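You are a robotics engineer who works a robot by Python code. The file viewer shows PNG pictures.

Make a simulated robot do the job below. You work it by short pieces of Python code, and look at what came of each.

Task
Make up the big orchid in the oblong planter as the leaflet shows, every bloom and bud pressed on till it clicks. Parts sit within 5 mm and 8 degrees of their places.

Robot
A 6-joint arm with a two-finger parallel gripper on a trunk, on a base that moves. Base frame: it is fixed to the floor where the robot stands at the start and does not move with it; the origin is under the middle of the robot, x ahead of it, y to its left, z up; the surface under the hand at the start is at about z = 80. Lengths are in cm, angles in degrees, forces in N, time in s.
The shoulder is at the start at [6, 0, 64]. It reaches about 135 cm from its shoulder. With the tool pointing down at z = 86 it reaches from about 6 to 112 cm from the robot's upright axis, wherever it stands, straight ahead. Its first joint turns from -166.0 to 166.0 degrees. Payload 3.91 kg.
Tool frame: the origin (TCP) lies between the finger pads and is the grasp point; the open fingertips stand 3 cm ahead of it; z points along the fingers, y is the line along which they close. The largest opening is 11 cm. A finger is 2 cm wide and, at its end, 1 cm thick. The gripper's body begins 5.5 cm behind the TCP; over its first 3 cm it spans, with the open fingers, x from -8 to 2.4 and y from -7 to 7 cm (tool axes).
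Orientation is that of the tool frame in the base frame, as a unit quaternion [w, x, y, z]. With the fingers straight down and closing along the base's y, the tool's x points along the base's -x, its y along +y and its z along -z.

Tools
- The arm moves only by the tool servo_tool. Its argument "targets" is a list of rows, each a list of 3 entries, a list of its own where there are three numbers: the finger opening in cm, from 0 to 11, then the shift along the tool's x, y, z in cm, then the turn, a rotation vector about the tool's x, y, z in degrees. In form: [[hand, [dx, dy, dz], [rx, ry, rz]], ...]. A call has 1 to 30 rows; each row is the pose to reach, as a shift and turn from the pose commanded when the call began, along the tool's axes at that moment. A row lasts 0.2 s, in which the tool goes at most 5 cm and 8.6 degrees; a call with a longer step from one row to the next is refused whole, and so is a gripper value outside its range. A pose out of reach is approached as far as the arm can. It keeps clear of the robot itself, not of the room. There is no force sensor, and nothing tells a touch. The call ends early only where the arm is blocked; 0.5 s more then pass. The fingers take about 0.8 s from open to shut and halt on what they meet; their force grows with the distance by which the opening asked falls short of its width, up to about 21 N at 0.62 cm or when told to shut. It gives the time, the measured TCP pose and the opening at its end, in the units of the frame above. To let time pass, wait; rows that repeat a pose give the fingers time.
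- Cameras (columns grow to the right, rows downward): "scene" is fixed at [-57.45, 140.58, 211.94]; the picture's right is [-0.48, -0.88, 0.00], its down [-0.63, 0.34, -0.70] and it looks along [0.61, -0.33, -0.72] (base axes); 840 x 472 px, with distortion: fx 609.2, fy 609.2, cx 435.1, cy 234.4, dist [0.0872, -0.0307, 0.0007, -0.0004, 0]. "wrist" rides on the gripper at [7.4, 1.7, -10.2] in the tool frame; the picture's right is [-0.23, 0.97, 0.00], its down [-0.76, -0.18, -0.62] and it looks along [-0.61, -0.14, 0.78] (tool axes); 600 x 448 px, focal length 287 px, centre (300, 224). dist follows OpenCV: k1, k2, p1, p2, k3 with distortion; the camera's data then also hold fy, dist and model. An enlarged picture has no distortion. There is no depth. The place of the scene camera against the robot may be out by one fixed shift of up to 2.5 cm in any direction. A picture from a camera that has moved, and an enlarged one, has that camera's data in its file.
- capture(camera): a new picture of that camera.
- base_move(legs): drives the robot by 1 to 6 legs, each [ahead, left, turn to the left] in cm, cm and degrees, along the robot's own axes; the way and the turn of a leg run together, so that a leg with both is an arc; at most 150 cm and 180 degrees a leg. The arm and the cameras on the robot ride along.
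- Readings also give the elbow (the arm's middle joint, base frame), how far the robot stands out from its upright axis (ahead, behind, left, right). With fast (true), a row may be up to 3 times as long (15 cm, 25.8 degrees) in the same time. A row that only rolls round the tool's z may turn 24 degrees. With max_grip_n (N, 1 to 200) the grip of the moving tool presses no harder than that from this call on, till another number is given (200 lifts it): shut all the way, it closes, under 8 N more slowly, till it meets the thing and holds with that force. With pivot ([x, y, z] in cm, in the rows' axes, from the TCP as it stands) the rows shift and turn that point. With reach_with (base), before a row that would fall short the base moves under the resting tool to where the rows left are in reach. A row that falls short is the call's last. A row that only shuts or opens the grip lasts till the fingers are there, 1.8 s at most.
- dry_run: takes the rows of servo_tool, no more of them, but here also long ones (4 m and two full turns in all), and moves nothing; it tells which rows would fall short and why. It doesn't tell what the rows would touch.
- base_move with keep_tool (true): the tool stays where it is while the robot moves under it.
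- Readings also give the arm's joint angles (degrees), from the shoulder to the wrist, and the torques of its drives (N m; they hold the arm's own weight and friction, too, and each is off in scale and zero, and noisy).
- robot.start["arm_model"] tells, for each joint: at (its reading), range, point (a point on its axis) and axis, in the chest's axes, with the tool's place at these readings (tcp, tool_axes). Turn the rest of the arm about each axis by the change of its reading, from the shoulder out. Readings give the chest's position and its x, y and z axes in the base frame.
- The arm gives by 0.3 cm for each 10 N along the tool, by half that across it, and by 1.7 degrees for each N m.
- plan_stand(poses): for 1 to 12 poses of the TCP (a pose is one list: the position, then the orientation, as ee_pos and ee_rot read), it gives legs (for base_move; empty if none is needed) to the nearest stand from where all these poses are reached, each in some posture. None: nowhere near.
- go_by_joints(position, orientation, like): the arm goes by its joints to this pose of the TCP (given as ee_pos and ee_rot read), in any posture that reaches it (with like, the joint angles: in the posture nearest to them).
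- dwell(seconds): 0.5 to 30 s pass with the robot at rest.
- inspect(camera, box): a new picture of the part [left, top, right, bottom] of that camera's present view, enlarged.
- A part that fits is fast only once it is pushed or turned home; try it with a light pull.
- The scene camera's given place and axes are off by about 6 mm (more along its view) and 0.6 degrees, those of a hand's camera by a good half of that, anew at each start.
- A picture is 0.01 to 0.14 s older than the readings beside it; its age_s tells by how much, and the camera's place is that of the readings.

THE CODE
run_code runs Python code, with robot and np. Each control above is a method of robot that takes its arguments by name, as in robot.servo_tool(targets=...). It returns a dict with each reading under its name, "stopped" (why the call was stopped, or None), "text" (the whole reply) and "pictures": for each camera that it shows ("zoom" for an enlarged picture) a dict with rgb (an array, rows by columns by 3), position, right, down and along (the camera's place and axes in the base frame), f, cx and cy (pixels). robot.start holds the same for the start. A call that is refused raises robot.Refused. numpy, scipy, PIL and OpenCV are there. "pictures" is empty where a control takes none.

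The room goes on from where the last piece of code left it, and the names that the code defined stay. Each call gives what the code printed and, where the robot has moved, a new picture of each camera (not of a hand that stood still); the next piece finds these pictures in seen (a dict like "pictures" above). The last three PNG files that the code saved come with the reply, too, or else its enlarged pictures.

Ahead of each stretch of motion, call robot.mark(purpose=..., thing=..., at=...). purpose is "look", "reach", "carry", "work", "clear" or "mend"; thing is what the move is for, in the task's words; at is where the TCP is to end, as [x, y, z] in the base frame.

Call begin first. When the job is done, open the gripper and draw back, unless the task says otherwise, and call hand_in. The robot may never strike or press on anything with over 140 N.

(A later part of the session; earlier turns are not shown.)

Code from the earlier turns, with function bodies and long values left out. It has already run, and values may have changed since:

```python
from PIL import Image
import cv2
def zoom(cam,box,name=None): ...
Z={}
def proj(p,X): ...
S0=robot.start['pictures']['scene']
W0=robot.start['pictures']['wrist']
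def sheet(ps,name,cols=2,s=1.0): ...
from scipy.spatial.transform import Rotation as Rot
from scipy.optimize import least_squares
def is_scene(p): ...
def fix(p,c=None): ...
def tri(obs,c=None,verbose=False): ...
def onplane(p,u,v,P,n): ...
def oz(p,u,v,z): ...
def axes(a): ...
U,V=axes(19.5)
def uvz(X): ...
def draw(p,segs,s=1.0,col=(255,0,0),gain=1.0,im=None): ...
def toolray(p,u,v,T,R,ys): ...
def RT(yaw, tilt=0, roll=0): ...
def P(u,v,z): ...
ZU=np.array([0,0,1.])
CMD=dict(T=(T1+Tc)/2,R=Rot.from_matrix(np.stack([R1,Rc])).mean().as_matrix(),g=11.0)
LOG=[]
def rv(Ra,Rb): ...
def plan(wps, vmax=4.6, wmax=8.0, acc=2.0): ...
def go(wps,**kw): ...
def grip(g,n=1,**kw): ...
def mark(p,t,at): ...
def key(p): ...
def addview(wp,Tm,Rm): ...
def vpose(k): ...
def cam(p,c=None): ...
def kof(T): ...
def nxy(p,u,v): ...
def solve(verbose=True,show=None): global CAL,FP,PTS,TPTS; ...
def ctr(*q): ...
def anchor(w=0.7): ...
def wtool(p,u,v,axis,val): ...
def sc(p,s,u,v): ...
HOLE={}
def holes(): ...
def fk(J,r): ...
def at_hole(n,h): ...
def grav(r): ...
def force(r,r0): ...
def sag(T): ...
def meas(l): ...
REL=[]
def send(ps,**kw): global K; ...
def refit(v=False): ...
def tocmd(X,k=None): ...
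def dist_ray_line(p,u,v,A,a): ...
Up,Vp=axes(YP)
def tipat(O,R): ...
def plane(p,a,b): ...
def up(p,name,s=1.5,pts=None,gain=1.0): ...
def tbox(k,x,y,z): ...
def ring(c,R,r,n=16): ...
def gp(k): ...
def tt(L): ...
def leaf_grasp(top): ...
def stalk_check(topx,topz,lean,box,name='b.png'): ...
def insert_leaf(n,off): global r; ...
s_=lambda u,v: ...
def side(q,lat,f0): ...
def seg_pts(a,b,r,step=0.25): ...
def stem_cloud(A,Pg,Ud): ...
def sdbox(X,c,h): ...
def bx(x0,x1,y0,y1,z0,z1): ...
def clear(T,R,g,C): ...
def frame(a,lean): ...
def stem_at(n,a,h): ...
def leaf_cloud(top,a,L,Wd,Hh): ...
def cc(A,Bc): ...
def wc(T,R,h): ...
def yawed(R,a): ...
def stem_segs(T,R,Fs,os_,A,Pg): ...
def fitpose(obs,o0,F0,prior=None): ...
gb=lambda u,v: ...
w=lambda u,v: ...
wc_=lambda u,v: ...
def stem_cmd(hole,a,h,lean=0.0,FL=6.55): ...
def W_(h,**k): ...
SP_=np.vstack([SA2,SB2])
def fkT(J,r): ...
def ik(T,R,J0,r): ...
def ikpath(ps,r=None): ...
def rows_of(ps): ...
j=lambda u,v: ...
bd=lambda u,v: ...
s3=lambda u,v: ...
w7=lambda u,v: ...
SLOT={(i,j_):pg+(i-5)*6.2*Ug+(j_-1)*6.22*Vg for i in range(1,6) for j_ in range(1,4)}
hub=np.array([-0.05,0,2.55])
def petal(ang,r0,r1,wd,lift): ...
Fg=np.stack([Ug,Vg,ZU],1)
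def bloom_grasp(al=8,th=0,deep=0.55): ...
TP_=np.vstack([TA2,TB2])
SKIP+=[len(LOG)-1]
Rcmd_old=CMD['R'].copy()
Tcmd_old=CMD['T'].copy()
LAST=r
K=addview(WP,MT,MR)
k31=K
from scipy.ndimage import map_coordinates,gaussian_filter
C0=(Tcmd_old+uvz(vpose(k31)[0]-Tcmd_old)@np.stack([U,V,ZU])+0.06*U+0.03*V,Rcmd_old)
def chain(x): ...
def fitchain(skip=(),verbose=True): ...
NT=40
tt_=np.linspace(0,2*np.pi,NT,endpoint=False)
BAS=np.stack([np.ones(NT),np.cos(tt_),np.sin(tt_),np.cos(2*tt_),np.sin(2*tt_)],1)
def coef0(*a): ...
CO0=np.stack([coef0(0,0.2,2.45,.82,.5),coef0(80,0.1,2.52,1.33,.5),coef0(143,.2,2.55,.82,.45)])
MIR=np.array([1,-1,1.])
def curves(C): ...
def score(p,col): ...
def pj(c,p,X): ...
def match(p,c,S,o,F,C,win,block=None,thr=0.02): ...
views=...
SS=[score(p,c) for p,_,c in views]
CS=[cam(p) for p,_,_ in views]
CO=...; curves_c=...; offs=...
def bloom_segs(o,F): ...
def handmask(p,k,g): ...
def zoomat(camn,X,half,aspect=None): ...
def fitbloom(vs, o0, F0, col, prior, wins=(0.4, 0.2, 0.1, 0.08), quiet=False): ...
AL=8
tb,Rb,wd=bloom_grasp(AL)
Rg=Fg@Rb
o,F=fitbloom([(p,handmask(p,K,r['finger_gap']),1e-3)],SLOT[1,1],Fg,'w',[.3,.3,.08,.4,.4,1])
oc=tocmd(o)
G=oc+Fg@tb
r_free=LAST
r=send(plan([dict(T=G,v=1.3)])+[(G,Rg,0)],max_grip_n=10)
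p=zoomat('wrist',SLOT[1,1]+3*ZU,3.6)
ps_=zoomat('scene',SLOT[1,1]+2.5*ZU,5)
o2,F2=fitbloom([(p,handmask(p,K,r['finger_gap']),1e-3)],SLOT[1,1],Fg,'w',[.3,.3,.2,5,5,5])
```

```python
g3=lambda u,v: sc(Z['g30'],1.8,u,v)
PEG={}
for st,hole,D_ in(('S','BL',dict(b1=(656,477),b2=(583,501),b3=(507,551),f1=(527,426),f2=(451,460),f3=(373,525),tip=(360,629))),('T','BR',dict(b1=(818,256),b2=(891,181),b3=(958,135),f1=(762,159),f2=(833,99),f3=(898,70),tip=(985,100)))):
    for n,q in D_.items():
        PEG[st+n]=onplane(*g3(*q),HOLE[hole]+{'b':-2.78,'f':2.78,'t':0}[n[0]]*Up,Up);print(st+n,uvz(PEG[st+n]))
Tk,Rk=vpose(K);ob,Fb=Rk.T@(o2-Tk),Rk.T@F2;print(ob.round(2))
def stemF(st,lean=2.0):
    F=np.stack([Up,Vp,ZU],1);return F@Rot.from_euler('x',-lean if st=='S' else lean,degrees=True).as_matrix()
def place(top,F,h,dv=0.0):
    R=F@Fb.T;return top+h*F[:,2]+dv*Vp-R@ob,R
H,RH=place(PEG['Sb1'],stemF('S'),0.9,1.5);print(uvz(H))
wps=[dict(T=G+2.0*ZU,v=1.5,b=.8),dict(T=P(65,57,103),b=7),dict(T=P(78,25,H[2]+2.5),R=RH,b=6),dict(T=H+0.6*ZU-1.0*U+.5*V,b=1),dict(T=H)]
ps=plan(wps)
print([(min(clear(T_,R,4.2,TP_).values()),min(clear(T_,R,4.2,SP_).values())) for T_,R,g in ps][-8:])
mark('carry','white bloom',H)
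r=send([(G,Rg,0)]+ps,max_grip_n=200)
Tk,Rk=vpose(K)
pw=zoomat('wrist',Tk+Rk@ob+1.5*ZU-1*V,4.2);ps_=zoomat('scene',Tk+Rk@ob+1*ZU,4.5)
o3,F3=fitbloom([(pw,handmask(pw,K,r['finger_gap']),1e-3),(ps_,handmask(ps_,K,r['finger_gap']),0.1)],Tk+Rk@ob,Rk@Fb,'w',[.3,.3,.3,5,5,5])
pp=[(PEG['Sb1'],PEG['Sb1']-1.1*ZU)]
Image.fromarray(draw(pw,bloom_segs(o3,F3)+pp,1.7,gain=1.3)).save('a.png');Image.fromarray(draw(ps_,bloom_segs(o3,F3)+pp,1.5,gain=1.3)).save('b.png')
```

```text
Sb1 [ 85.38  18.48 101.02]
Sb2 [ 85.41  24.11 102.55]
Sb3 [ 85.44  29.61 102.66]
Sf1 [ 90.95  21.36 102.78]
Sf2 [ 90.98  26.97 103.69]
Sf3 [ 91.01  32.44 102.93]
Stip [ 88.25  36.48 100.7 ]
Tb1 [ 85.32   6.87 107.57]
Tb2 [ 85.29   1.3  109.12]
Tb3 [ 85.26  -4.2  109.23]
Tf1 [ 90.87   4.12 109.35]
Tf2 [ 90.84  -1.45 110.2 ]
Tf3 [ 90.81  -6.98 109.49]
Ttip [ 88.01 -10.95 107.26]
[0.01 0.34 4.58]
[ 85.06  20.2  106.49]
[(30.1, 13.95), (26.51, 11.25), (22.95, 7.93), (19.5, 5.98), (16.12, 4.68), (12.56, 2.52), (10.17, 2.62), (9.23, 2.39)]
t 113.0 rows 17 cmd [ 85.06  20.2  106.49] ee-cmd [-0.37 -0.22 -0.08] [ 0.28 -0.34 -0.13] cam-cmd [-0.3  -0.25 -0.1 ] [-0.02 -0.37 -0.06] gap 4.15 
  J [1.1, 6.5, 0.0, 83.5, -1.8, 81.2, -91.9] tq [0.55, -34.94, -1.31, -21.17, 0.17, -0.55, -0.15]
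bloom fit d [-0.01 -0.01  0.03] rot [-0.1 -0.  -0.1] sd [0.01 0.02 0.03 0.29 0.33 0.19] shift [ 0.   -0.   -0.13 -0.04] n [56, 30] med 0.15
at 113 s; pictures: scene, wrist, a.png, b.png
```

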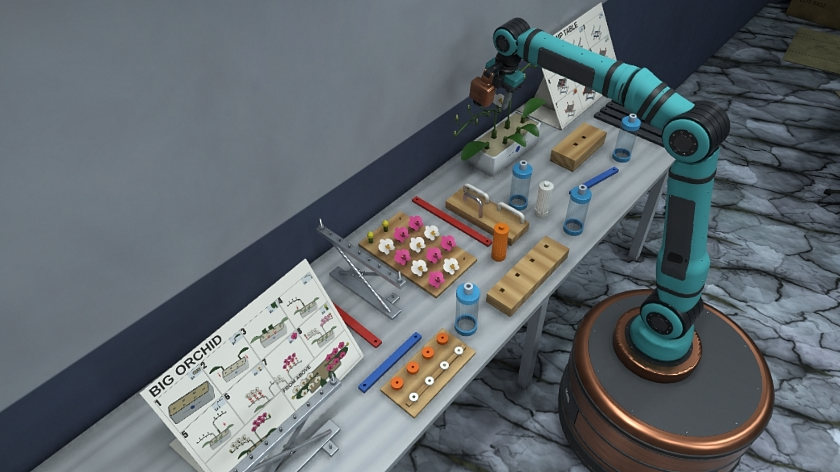

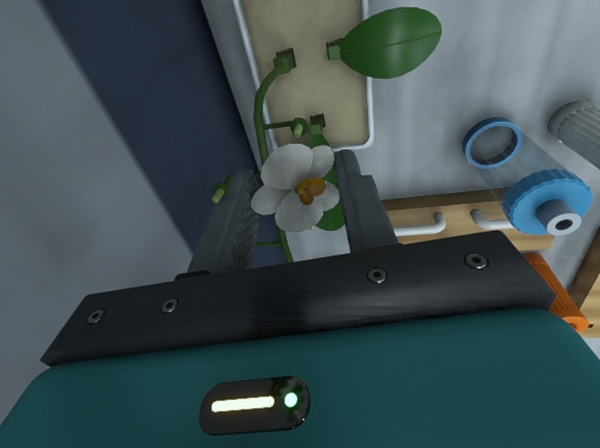

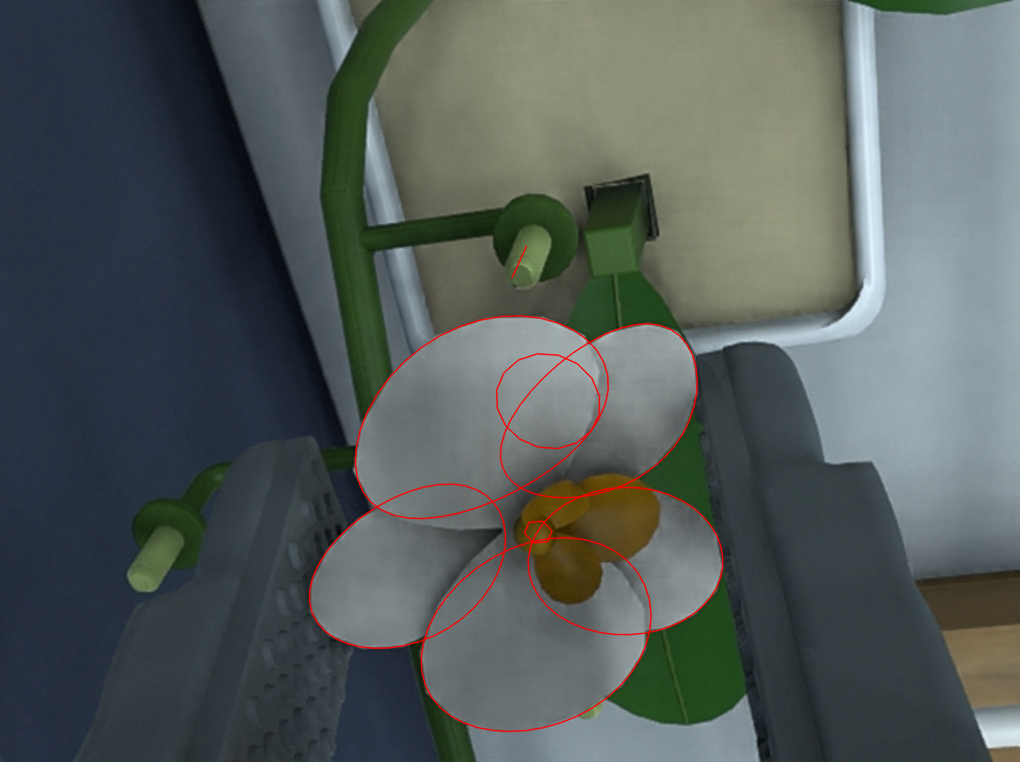

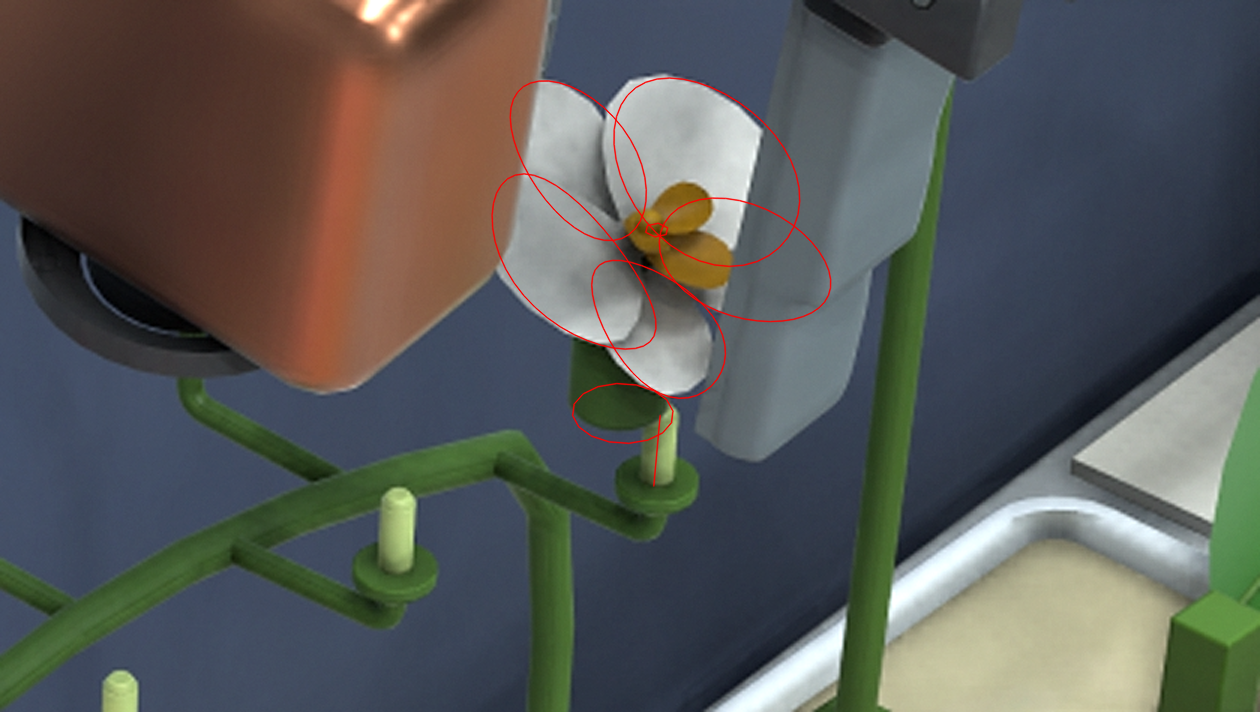

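```python
k33=K;PS33,PW33=ps_,pw
p1=zoomat('scene',PEG['Sb1']+0.1*ZU+0.6*V,2.0);p2=zoomat('wrist',PEG['Sb1']-0.6*ZU,1.3)
up(p1,'a.png',1.5,gain=1.7);up(p2,'b.png',1.3,gain=1.6)
cs=cam(p1);sh=cs[1][:,:2]@np.array([-0.13,-0.04])
for q in[(571,350),(570,398),(580,415),(600,426),(620,429),(640,425)]:
    print([(F3.T@(onplane(*sc(ps_,1.5,*q),o3+sh+z*F3[:,2],F3[:,2])-o3-sh)).round(2).tolist() for z in(0,0.2)])
```

```text
[[1.21, -0.68, -0.0], [1.05, -0.45, 0.2]]
[[0.57, 0.15, 0.0], [0.41, 0.38, 0.2]]
[[0.25, 0.36, -0.0], [0.08, 0.59, 0.2]]
[[-0.1, 0.38, -0.0], [-0.26, 0.61, 0.2]]
[[-0.33, 0.26, -0.0], [-0.5, 0.49, 0.2]]
[[-0.47, 0.03, 0.0], [-0.64, 0.25, 0.2]]
at 113 s; pictures: a.png, b.png
```

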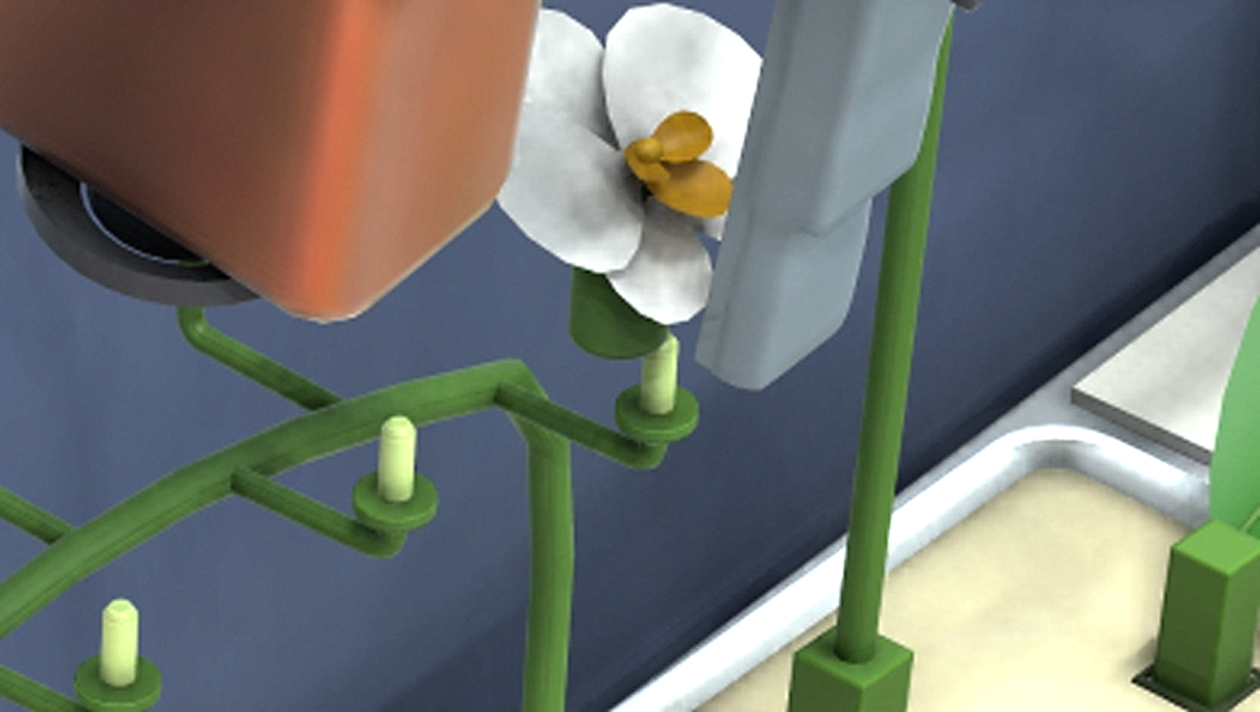

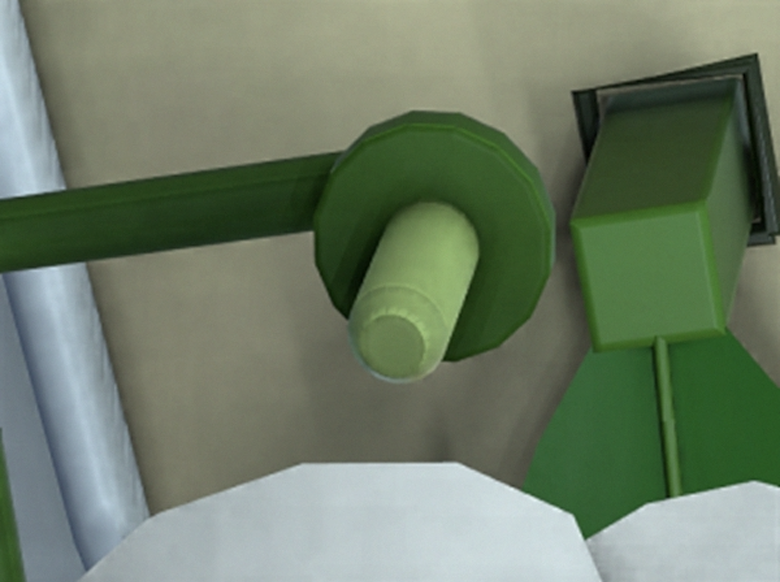

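```python
SK=np.array([-0.1,0,0.2])
c1=tri([sc(p2,1.3,434,243),sc(p1,1.5,657,408)],verbose=True);t1=tri([sc(p2,1.3,393,345),sc(p1,1.5,662,339)],verbose=True);print(uvz(c1),uvz(t1),np.linalg.norm(t1-c1))
print('collar r',np.linalg.norm(oz(*sc(p2,1.3,315,243),c1[2])-oz(*sc(p2,1.3,553,243),c1[2]))/2,'peg r',np.linalg.norm(oz(*sc(p2,1.3,374,255),c1[2]+.3)-oz(*sc(p2,1.3,470,290),c1[2]+.3))/2)
RC,TCo,HP,RP=0.55,0.14,1.12,0.225
def ringp(c,F,r,n=28): a=np.linspace(0,2*np.pi,n,endpoint=False);return c+r*(np.cos(a)[:,None]*F[:,0]+np.sin(a)[:,None]*F[:,1])
def hull_samples(uv,step):
    h=cv2.convexHull(uv.astype(np.float32))[:,0].astype(float);c=h.mean(0);P_=[];N_=[]
    d=np.roll(h,-1,0)-h;L=np.linalg.norm(d,axis=1);cum=np.r_[0,np.cumsum(L)]
    for s in np.arange(0,cum[-1],step):
        i=np.searchsorted(cum,s,'right')-1;q=h[i]+d[i]*(s-cum[i])/L[i];n=np.array([d[i,1],-d[i,0]])/L[i];P_.append(q);N_.append(n if n@(q-c)>0 else -n)
    return np.array(P_),np.array(N_),h
def peg_contour(p,c,X,F):
    z=F[:,2];A,_=pj(c,p,np.vstack([ringp(X,F,RC),ringp(X-TCo*z,F,RC)]));B_,d=pj(c,p,np.vstack([ringp(X,F,RP),ringp(X+(HP-.17)*z,F,RP),ringp(X+HP*z,F,.15)]))
    ppc=p['f']/d.mean();PA,NA,_=hull_samples(A,ppc*.05);PB,NB,hb=hull_samples(B_,ppc*.05)
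    k=np.array([cv2.pointPolygonTest(hb.astype(np.float32),tuple(map(float,q)),True)<-ppc*.04 for q in PA])
    return np.vstack([PA[k],PB]),np.vstack([NA[k],NB]),ppc,k.sum()
def findpeg(p,X,F,c=None,rng=0.7):
    c=c or cam(p);Pc,Nc,ppc,na=peg_contour(p,c,X,F)
    L=np.log(p['rgb'].astype(float)+12);sg=max(1.0,ppc*0.012);gx=gaussian_filter(L,(sg,sg,0),order=(0,1,0));gy=gaussian_filter(L,(sg,sg,0),order=(1,0,0));Hh,Wd=L.shape[:2]
    def scr(D):
        q=Pc[None]+D[:,None];ix=np.clip(np.round(q[...,0]).astype(int),0,Wd-1);iy=np.clip(np.round(q[...,1]).astype(int),0,Hh-1)
        g=gx[iy,ix]*Nc[None,:,0,None]+gy[iy,ix]*Nc[None,:,1,None]
        e=np.linalg.norm(g,axis=2);e[:,na:]=np.where(g[:,na:,:2].sum(2)<0,e[:,na:],0.3*e[:,na:])
        return np.sqrt(e).mean(1)
    best=np.zeros(2)
    for R_,st in((rng*ppc,max(1,ppc*.02)),(ppc*.04+1,0.5)):
        a=np.arange(-R_,R_+.01,st);D=np.stack(np.meshgrid(a,a),-1).reshape(-1,2)+best;s=scr(D);best=D[s.argmax()]
    top=s>s.max()-0.03*(s.max()-s.min());best=D[top].mean(0)
    uv,_=pj(c,p,X);return uv+best,Pc+best
def tri_rays(L):
    A=np.zeros((3,3));b=np.zeros(3)
    for o,d,w in L: M=w*(np.eye(3)-np.outer(d,d));A+=M;b+=M@o
    X=np.linalg.solve(A,b);return X,[round(float(np.linalg.norm(np.cross(X-o,d))),2) for o,d,w in L]
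def cray(c,p,uv): d=c[1]@np.append(nxy(p,*uv),1);return c[0],d/np.linalg.norm(d)
def dots(p,pts,s,gain=1.4,segs=()):
    im=draw(p,list(segs),s,gain=gain)
    for q in pts: cv2.circle(im,tuple(int(x) for x in ((q+.5)*s-.5)*16),10,(255,0,255),-1,cv2.LINE_AA,4)
    return im
Fst=stemF('S');X0=PEG['Sb1']-1.12*Fst[:,2];csh=(cs[0]-sh,cs[1])
uw,cw=findpeg(p2,X0,Fst);us,cs_=findpeg(p1,X0,Fst,csh)
X,res=tri_rays([(*cray(cam(p2),p2,uw),4),(*cray(csh,p1,us),1)]);print(uvz(X),res,'socket',uvz(o3+F3@SK))
sheet([dots(p2,cw,1.2),dots(p1,cs_,1.2)],'a.png')
Image.fromarray(draw(Z['w17b'],ring(SLOT[1,3]+CS[8][1][:,:2]@offs[8]+Fg@SK,Fg,.65)+ring(SLOT[1,2]+CS[8][1][:,:2]@offs[8]+Fg@SK,Fg,.65),1.6,gain=1.5)).save('b.png')
```

```text
[ 74.23  45.83 100.  ] [0.043, 0.086]
[ 74.22  45.88 101.09] [0.035, 0.07]
[ 85.27  18.42 100.  ] [ 85.28  18.47 101.09] 1.095049667389293
collar r 0.5472146540015771 peg r 0.22746858107265053
[ 85.24  18.4  100.03] [0.0, 0.01] socket [ 84.96  19.79 102.06]
at 113 s; pictures: b.png
```

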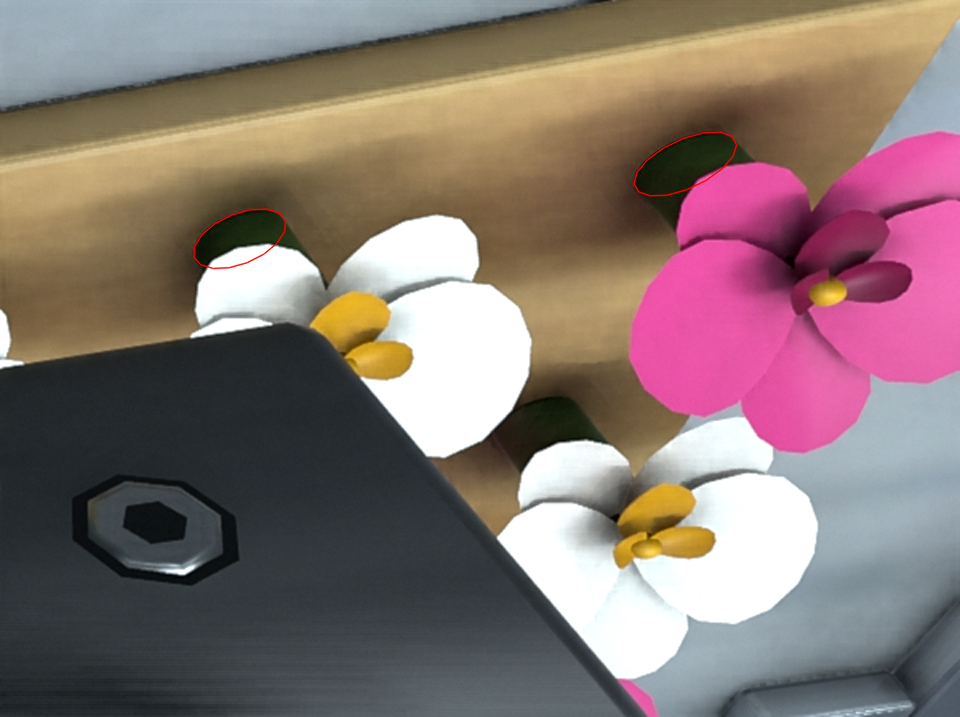

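```python
ob,Fb=Rk.T@(o3-Tk),Rk.T@F3;r_free=LAST;Xc=X.copy();Th=CMD['T'].copy();dlt=X-(o3+F3@SK);zs=Fst[:,2]
def seat(h): return Th+dlt+h*zs
mark('carry','white bloom',seat(0))
r=go([dict(T=seat(1.45),v=0.7,b=0.15),dict(T=seat(0.45),v=0.4)],acc=1.0);print(force(r,r_free))
def look(col,Xc,Fst,name='a.png'):
    global pw,ps_,o3,F3,Tk,Rk
    Tk,Rk=vpose(K);g=LAST['finger_gap']
    pw=zoomat('wrist',Tk+Rk@ob+1.5*ZU-1*V,4.2);ps_=zoomat('scene',Xc+1.3*ZU,4)
    o3,F3=fitbloom([(pw,handmask(pw,K,g),1e-3),(ps_,handmask(ps_,K,g),0.1)],Tk+Rk@ob,Rk@Fb,col,[.3,.3,.3,5,5,5])
    print('socket-collar',uvz(o3+F3@SK-Xc))
    sheet([draw(pw,bloom_segs(o3,F3),1.3,gain=1.3),up(ps_,None,1.23,gain=1.6)],name)
look('w',Xc,Fst)
```

```text
t 114.4 rows 5 cmd [ 85.33  18.83 104.91] ee-cmd [-0.26 -0.19  0.08] [ 0.28 -0.34 -0.13] cam-cmd [-0.23 -0.13 -0.06] [-0.01 -0.28 -0.02] gap 4.15 
  J [2.3, 6.7, 0.0, 84.8, -1.6, 79.6, -93.1] tq [0.4, -35.02, -0.31, -21.01, 0.16, -0.56, -0.12]
(array([ 0.1, -0.2,  0.3]), array([-0.2,  0.2,  1. ,  0.2, -0. , -0. ,  0. ]))
bloom fit d [ 0.01  0.01 -0.02] rot [-0. -0. -0.] sd [0.01 0.02 0.03 0.3  0.34 0.19] shift [ 0.   -0.    0.   -0.02] n [56, 26] med 0.24
socket-collar [0.09 0.09 0.54]
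at 114 s; pictures: scene, wrist
```

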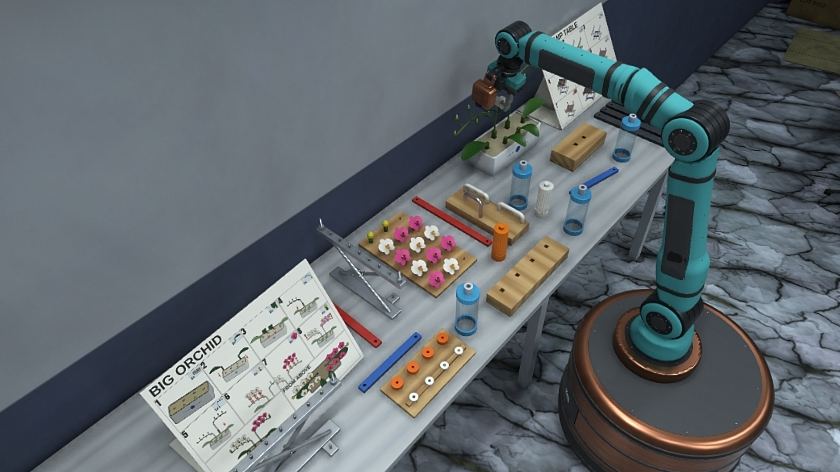

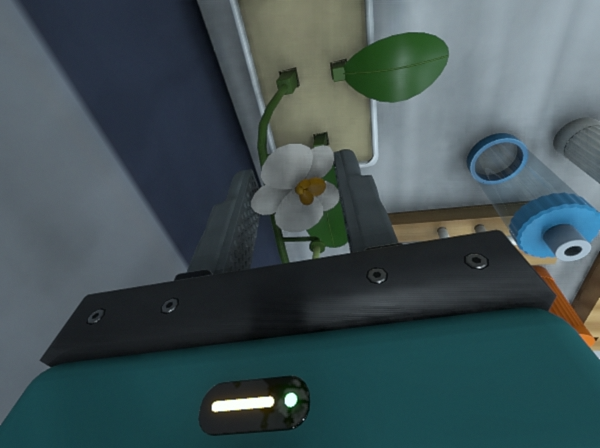

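View /workdir/runs/start0/a.png

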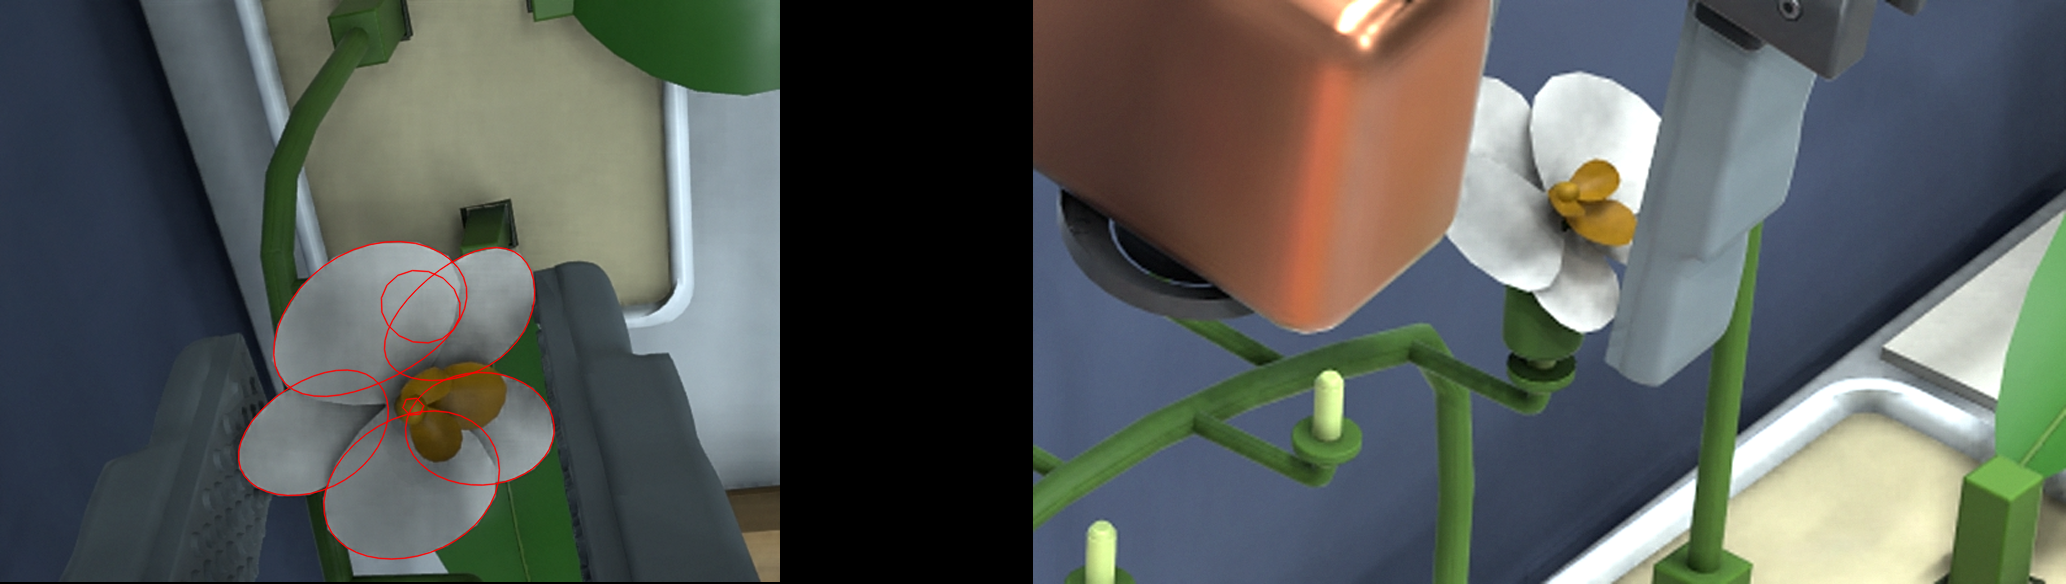

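```python
def hcat(ims,name):
    h=max(i.shape[0] for i in ims);Image.fromarray(np.hstack([np.pad(i,((0,h-i.shape[0]),(0,0),(0,0))) for i in ims])).save(name)
def look(col,Xc,name='a.png'):
    global pw,ps_,o3,F3,Tk,Rk
    Tk,Rk=vpose(K);g=LAST['finger_gap']
    pw=zoomat('wrist',Tk+Rk@ob+1.5*ZU-1*V,4.2);ps_=zoomat('scene',Xc+1.3*ZU,4)
    o3,F3=fitbloom([(pw,handmask(pw,K,g),1e-3),(ps_,handmask(ps_,K,g),0.1)],Tk+Rk@ob,Rk@Fb,col,[.3,.3,.3,5,5,5])
    print('socket-collar',uvz(o3+F3@SK-Xc))
    hcat([draw(pw,bloom_segs(o3,F3),1.2,gain=1.3),up(ps_,None,1.25,gain=1.7)],name)
r_free=LAST
mark('work','white bloom',seat(0))
r=go([dict(T=seat(-0.15),v=0.3)],acc=1.0);SKIP.append(len(LOG)-1);print(force(r,r_free));look('w',Xc)
```

```text
t 115.1 rows 2 cmd [ 85.33  18.81 104.31] ee-cmd [-0.31 -0.11  0.1 ] [ 0.02 -0.29  0.02] cam-cmd [-0.21 -0.06  0.01] [ 0.   -0.24  0.08] gap 4.15 
  J [2.2, 6.7, 0.0, 85.3, -1.6, 79.2, -93.0] tq [-0.08, -31.33, -1.0, -19.37, 0.12, -0.81, -0.07]
(array([-2.8, -0.6,  3.7]), array([-0.5,  3.7, -0.7,  1.6, -0. , -0.2,  0. ]))
bloom fit d [ 0. -0.  0.] rot [-0.1 -0.   0. ] sd [0.01 0.02 0.03 0.29 0.33 0.19] shift [ 0.    0.    0.06 -0.13] n [57, 26] med 0.17
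socket-collar [ 0.06  0.13 -0.01]
at 115 s; pictures: scene, wrist, a.png
```

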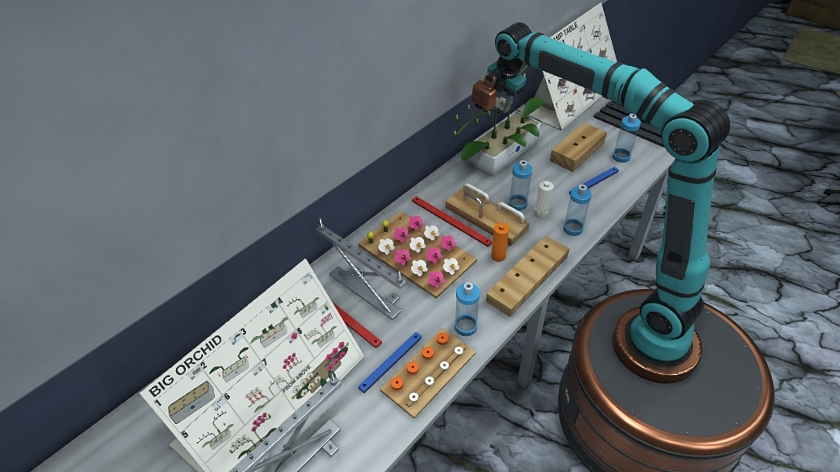

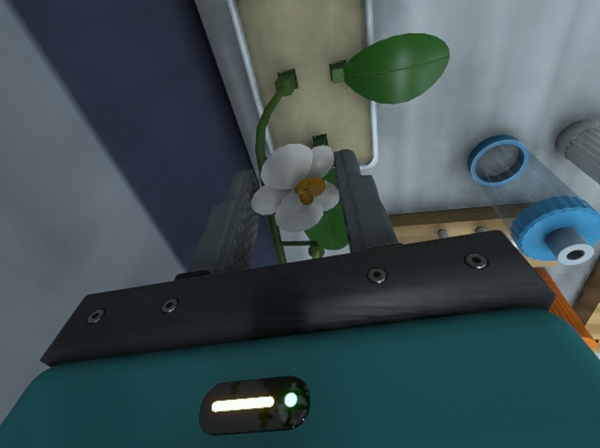

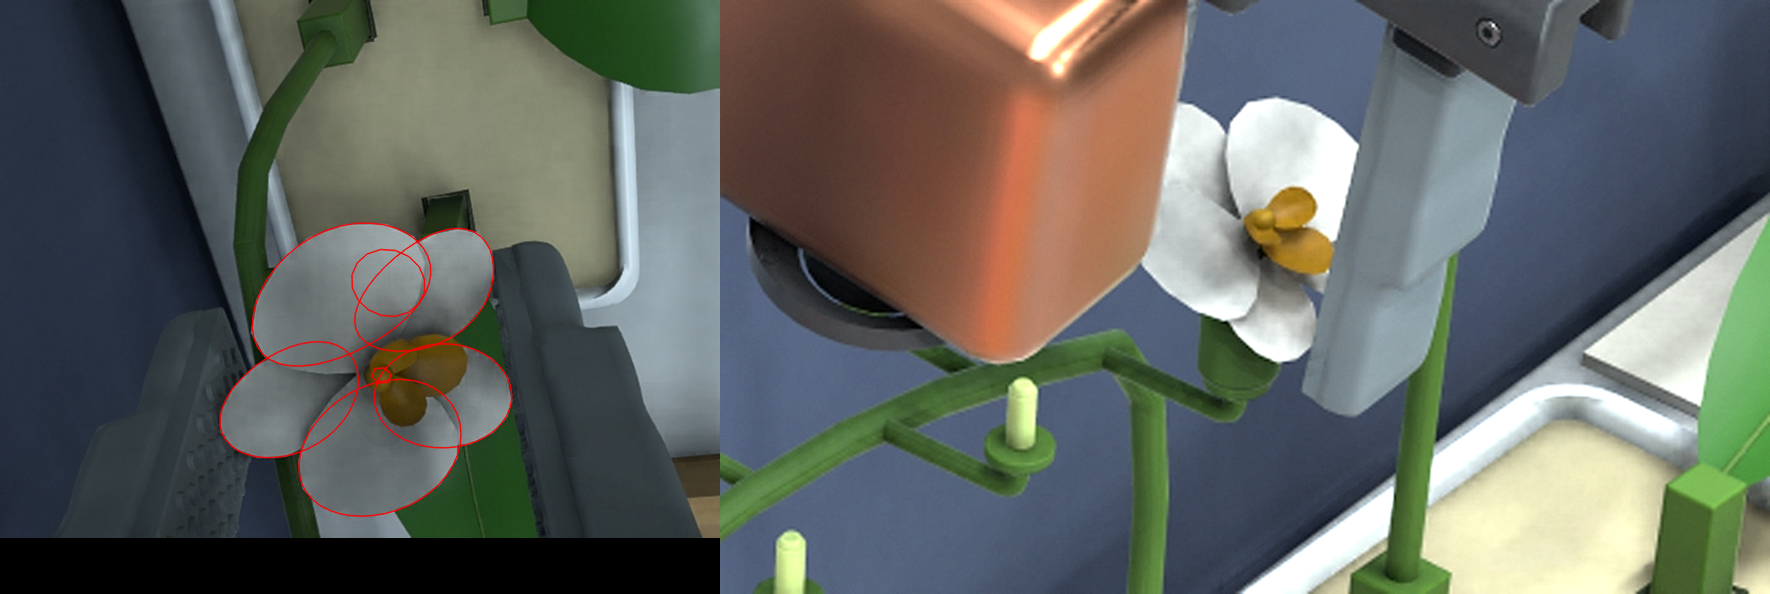

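```python
def gapview(X,half=1.6):
    uv=proj(fix(S0),X);b=[int(uv[0]-14),int(uv[1]-9),int(uv[0]+14),int(uv[1]+7)]
    acc=[zoom('scene',b) for _ in range(3)];p=dict(acc[0]);p['rgb']=np.mean([a['rgb'] for a in acc],0);return p
def calyx_segs(o,F): return ring(o+F@SK,F,.65,24)
g1_=gapview(Xc)
r=go([dict(T=seat(-0.45),v=0.2)],acc=1.0);SKIP.append(len(LOG)-1);print(force(r,r_free));look('w',Xc)
g2_=gapview(Xc);hcat([up(g1_,None,1.1,gain=2.2),up(g2_,None,1.1,gain=2.2)],'b.png')
```

```text
t 115.6 rows 2 cmd [ 85.33  18.8  104.01] ee-cmd [-0.32 -0.07  0.39] [ 0.02 -0.29  0.02] cam-cmd [-0.21 -0.04  0.29] [ 0.02 -0.19  0.08] gap 4.15 
  J [2.2, 6.8, 0.0, 85.3, -1.7, 79.2, -93.0] tq [0.56, -27.5, -0.97, -16.57, 0.15, -0.76, -0.11]
(array([-3.6,  0.4,  8.8]), array([ 0.2,  7.6, -0.7,  4.5, -0. , -0.2,  0. ]))
bloom fit d [ 0. -0.  0.] rot [-0.1  0.   0. ] sd [0.01 0.02 0.03 0.29 0.32 0.19] shift [ 0.    0.    0.03 -0.08] n [58, 26] med 0.17
socket-collar [ 0.06  0.15 -0.01]
at 116 s; pictures: scene, wrist, a.png, b.png
```

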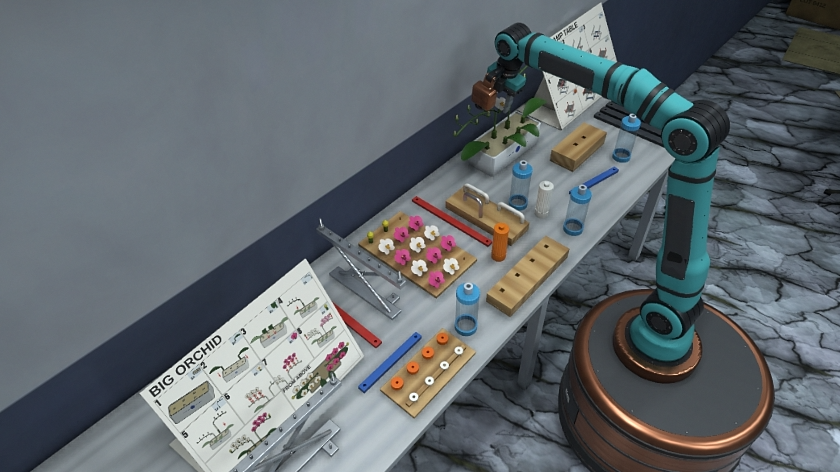

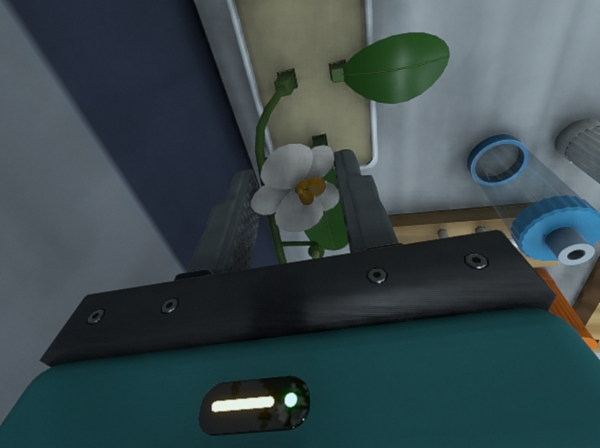

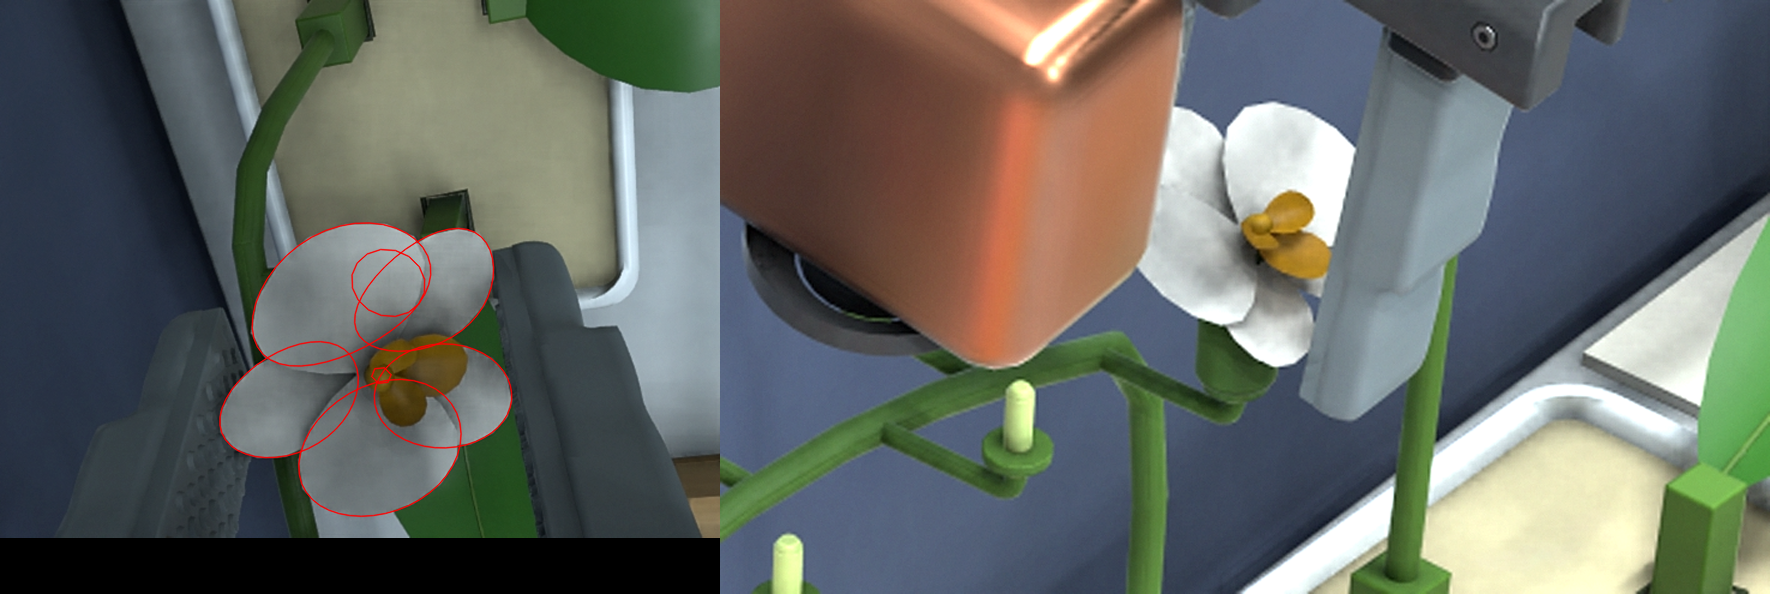

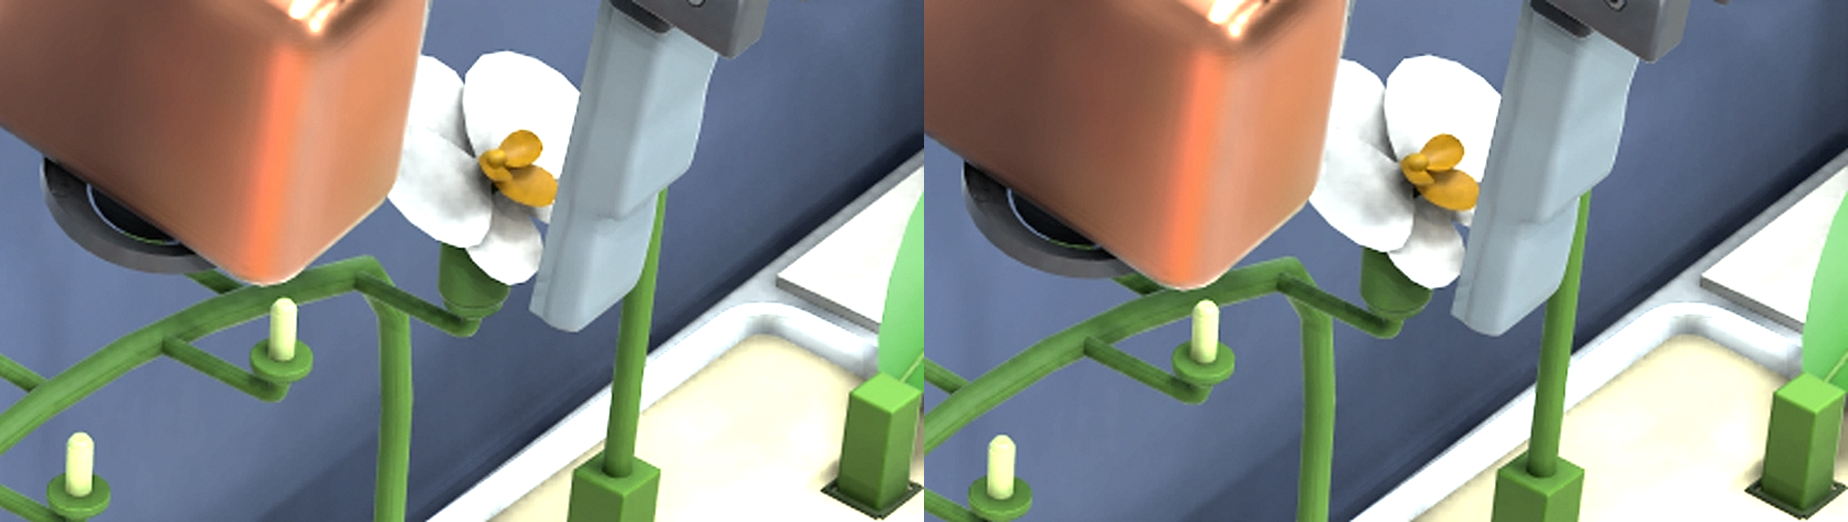

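```python
mark('work','white bloom',seat(0.3))
r=go([dict(T=seat(0.3),v=0.4)],acc=1.0);SKIP.append(len(LOG)-1);print(force(r,r_free));look('w',Xc)
g3_=gapview(Xc);hcat([up(g2_,None,1.1,gain=2.2),up(g3_,None,1.1,gain=2.2)],'b.png')
```

```text
t 116.6 rows 2 cmd [ 85.33  18.82 104.76] ee-cmd [-0.12 -0.13 -0.08] [-0.14 -0.32  0.02] cam-cmd [-0.19 -0.11 -0.13] [-0.12 -0.26 -0.06] gap 4.15 
  J [2.2, 6.9, 0.0, 84.9, -1.6, 79.6, -93.0] tq [-0.15, -34.84, -0.81, -22.43, 0.04, -0.6, -0.1]
(array([-3.4, -0.6, -1.4]), array([-0.6,  0.4, -0.5, -1.4, -0.1, -0. ,  0. ]))
bloom fit d [ 0.    0.   -0.01] rot [ 0.  -0.1  0.1] sd [0.01 0.02 0.03 0.29 0.33 0.19] shift [ 0.   -0.   -0.   -0.01] n [56, 26] med 0.18
socket-collar [0.16 0.12 0.28]
at 117 s; pictures: scene, wrist, a.png, b.png
```

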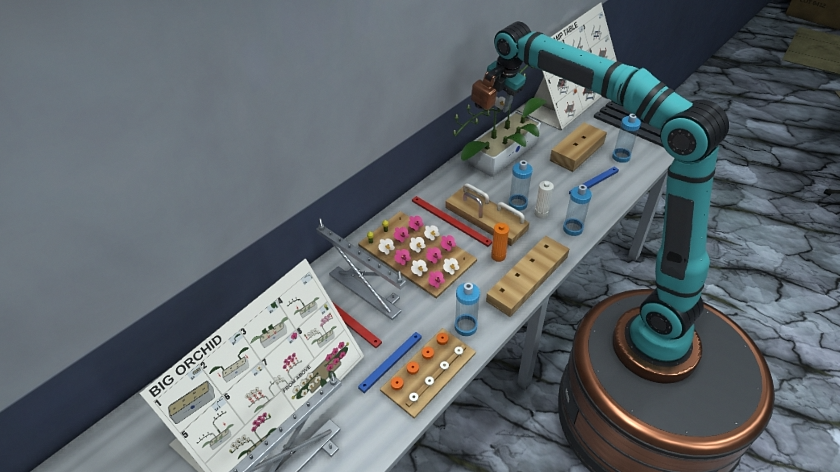

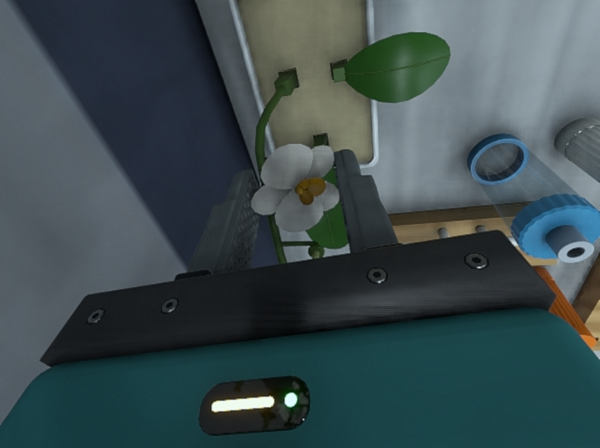

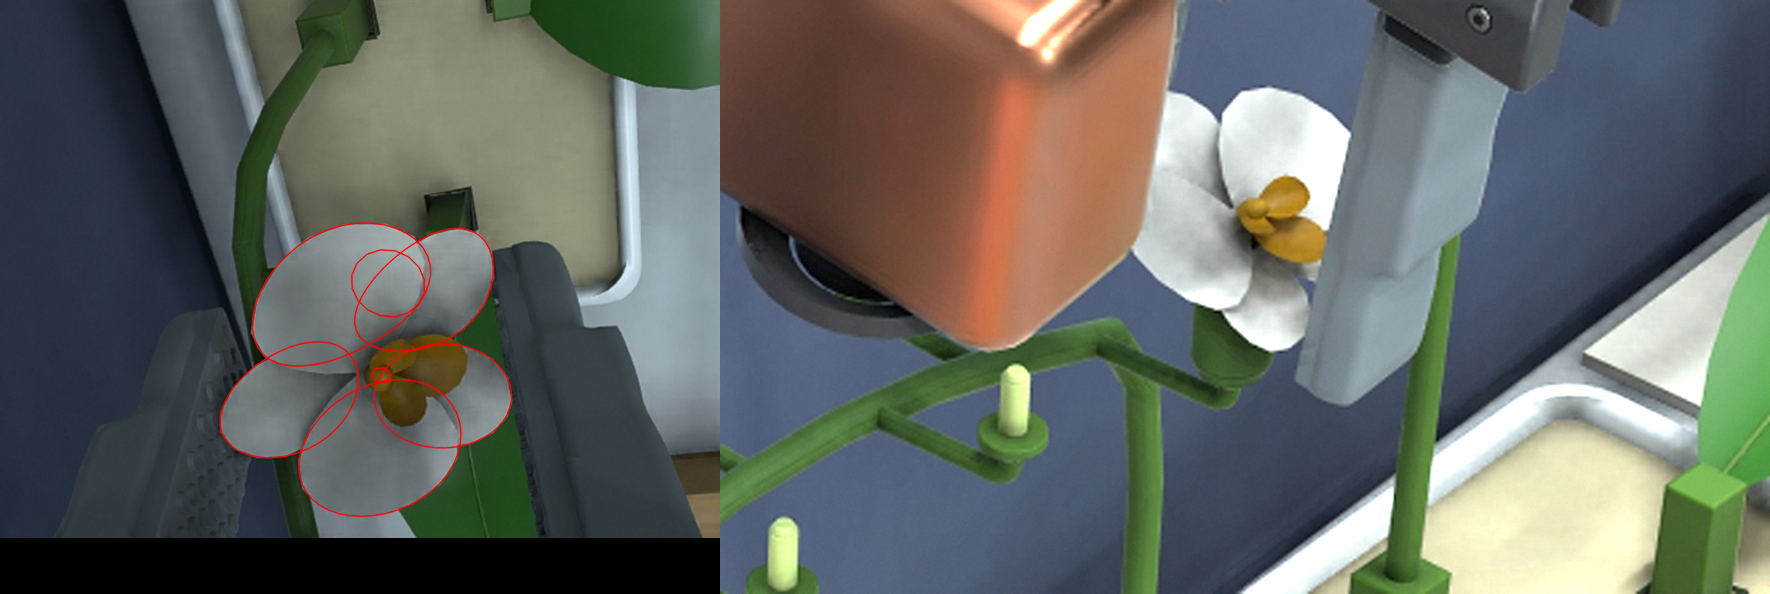

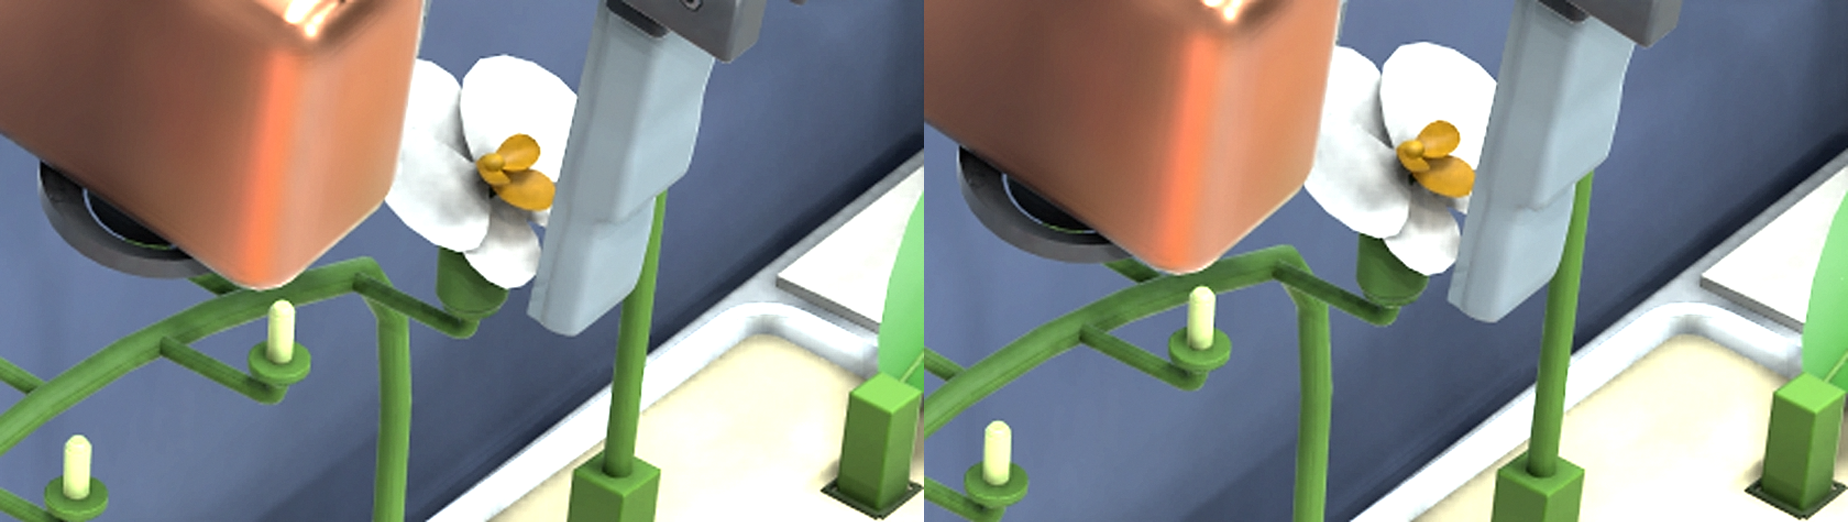

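```python
r=go([dict(T=seat(0.42)-0.25*Vp,v=0.4)],acc=1.0);SKIP.append(len(LOG)-1);print(force(r,r_free));look('w',Xc)
g4_=gapview(Xc);hcat([up(g3_,None,1.1,gain=2.2),up(g4_,None,1.1,gain=2.2)],'b.png')
```

```text
t 117.3 rows 1 cmd [ 85.33  18.58 104.88] ee-cmd [-0.25 -0.09 -0.13] [ 0.02 -0.29  0.02] cam-cmd [-0.25 -0.14 -0.1 ] [-0.06 -0.34 -0.09] gap 4.15 
  J [2.5, 6.8, 0.0, 84.8, -1.6, 79.6, -93.3] tq [1.0, -35.99, -0.55, -22.03, -0.12, -0.75, -0.09]
(array([-0.6,  0.9, -1.6]), array([ 0.6, -0.9, -0.2, -1. , -0.3, -0.2,  0. ]))
bloom fit d [ 0.  0. -0.] rot [ 0.5 -0.   0.3] sd [0.01 0.02 0.03 0.28 0.33 0.19] shift [ 0.   -0.   -0.07 -0.03] n [56, 29] med 0.18
socket-collar [ 0.07 -0.09  0.39]
at 117 s; pictures: scene, wrist, a.png, b.png
```

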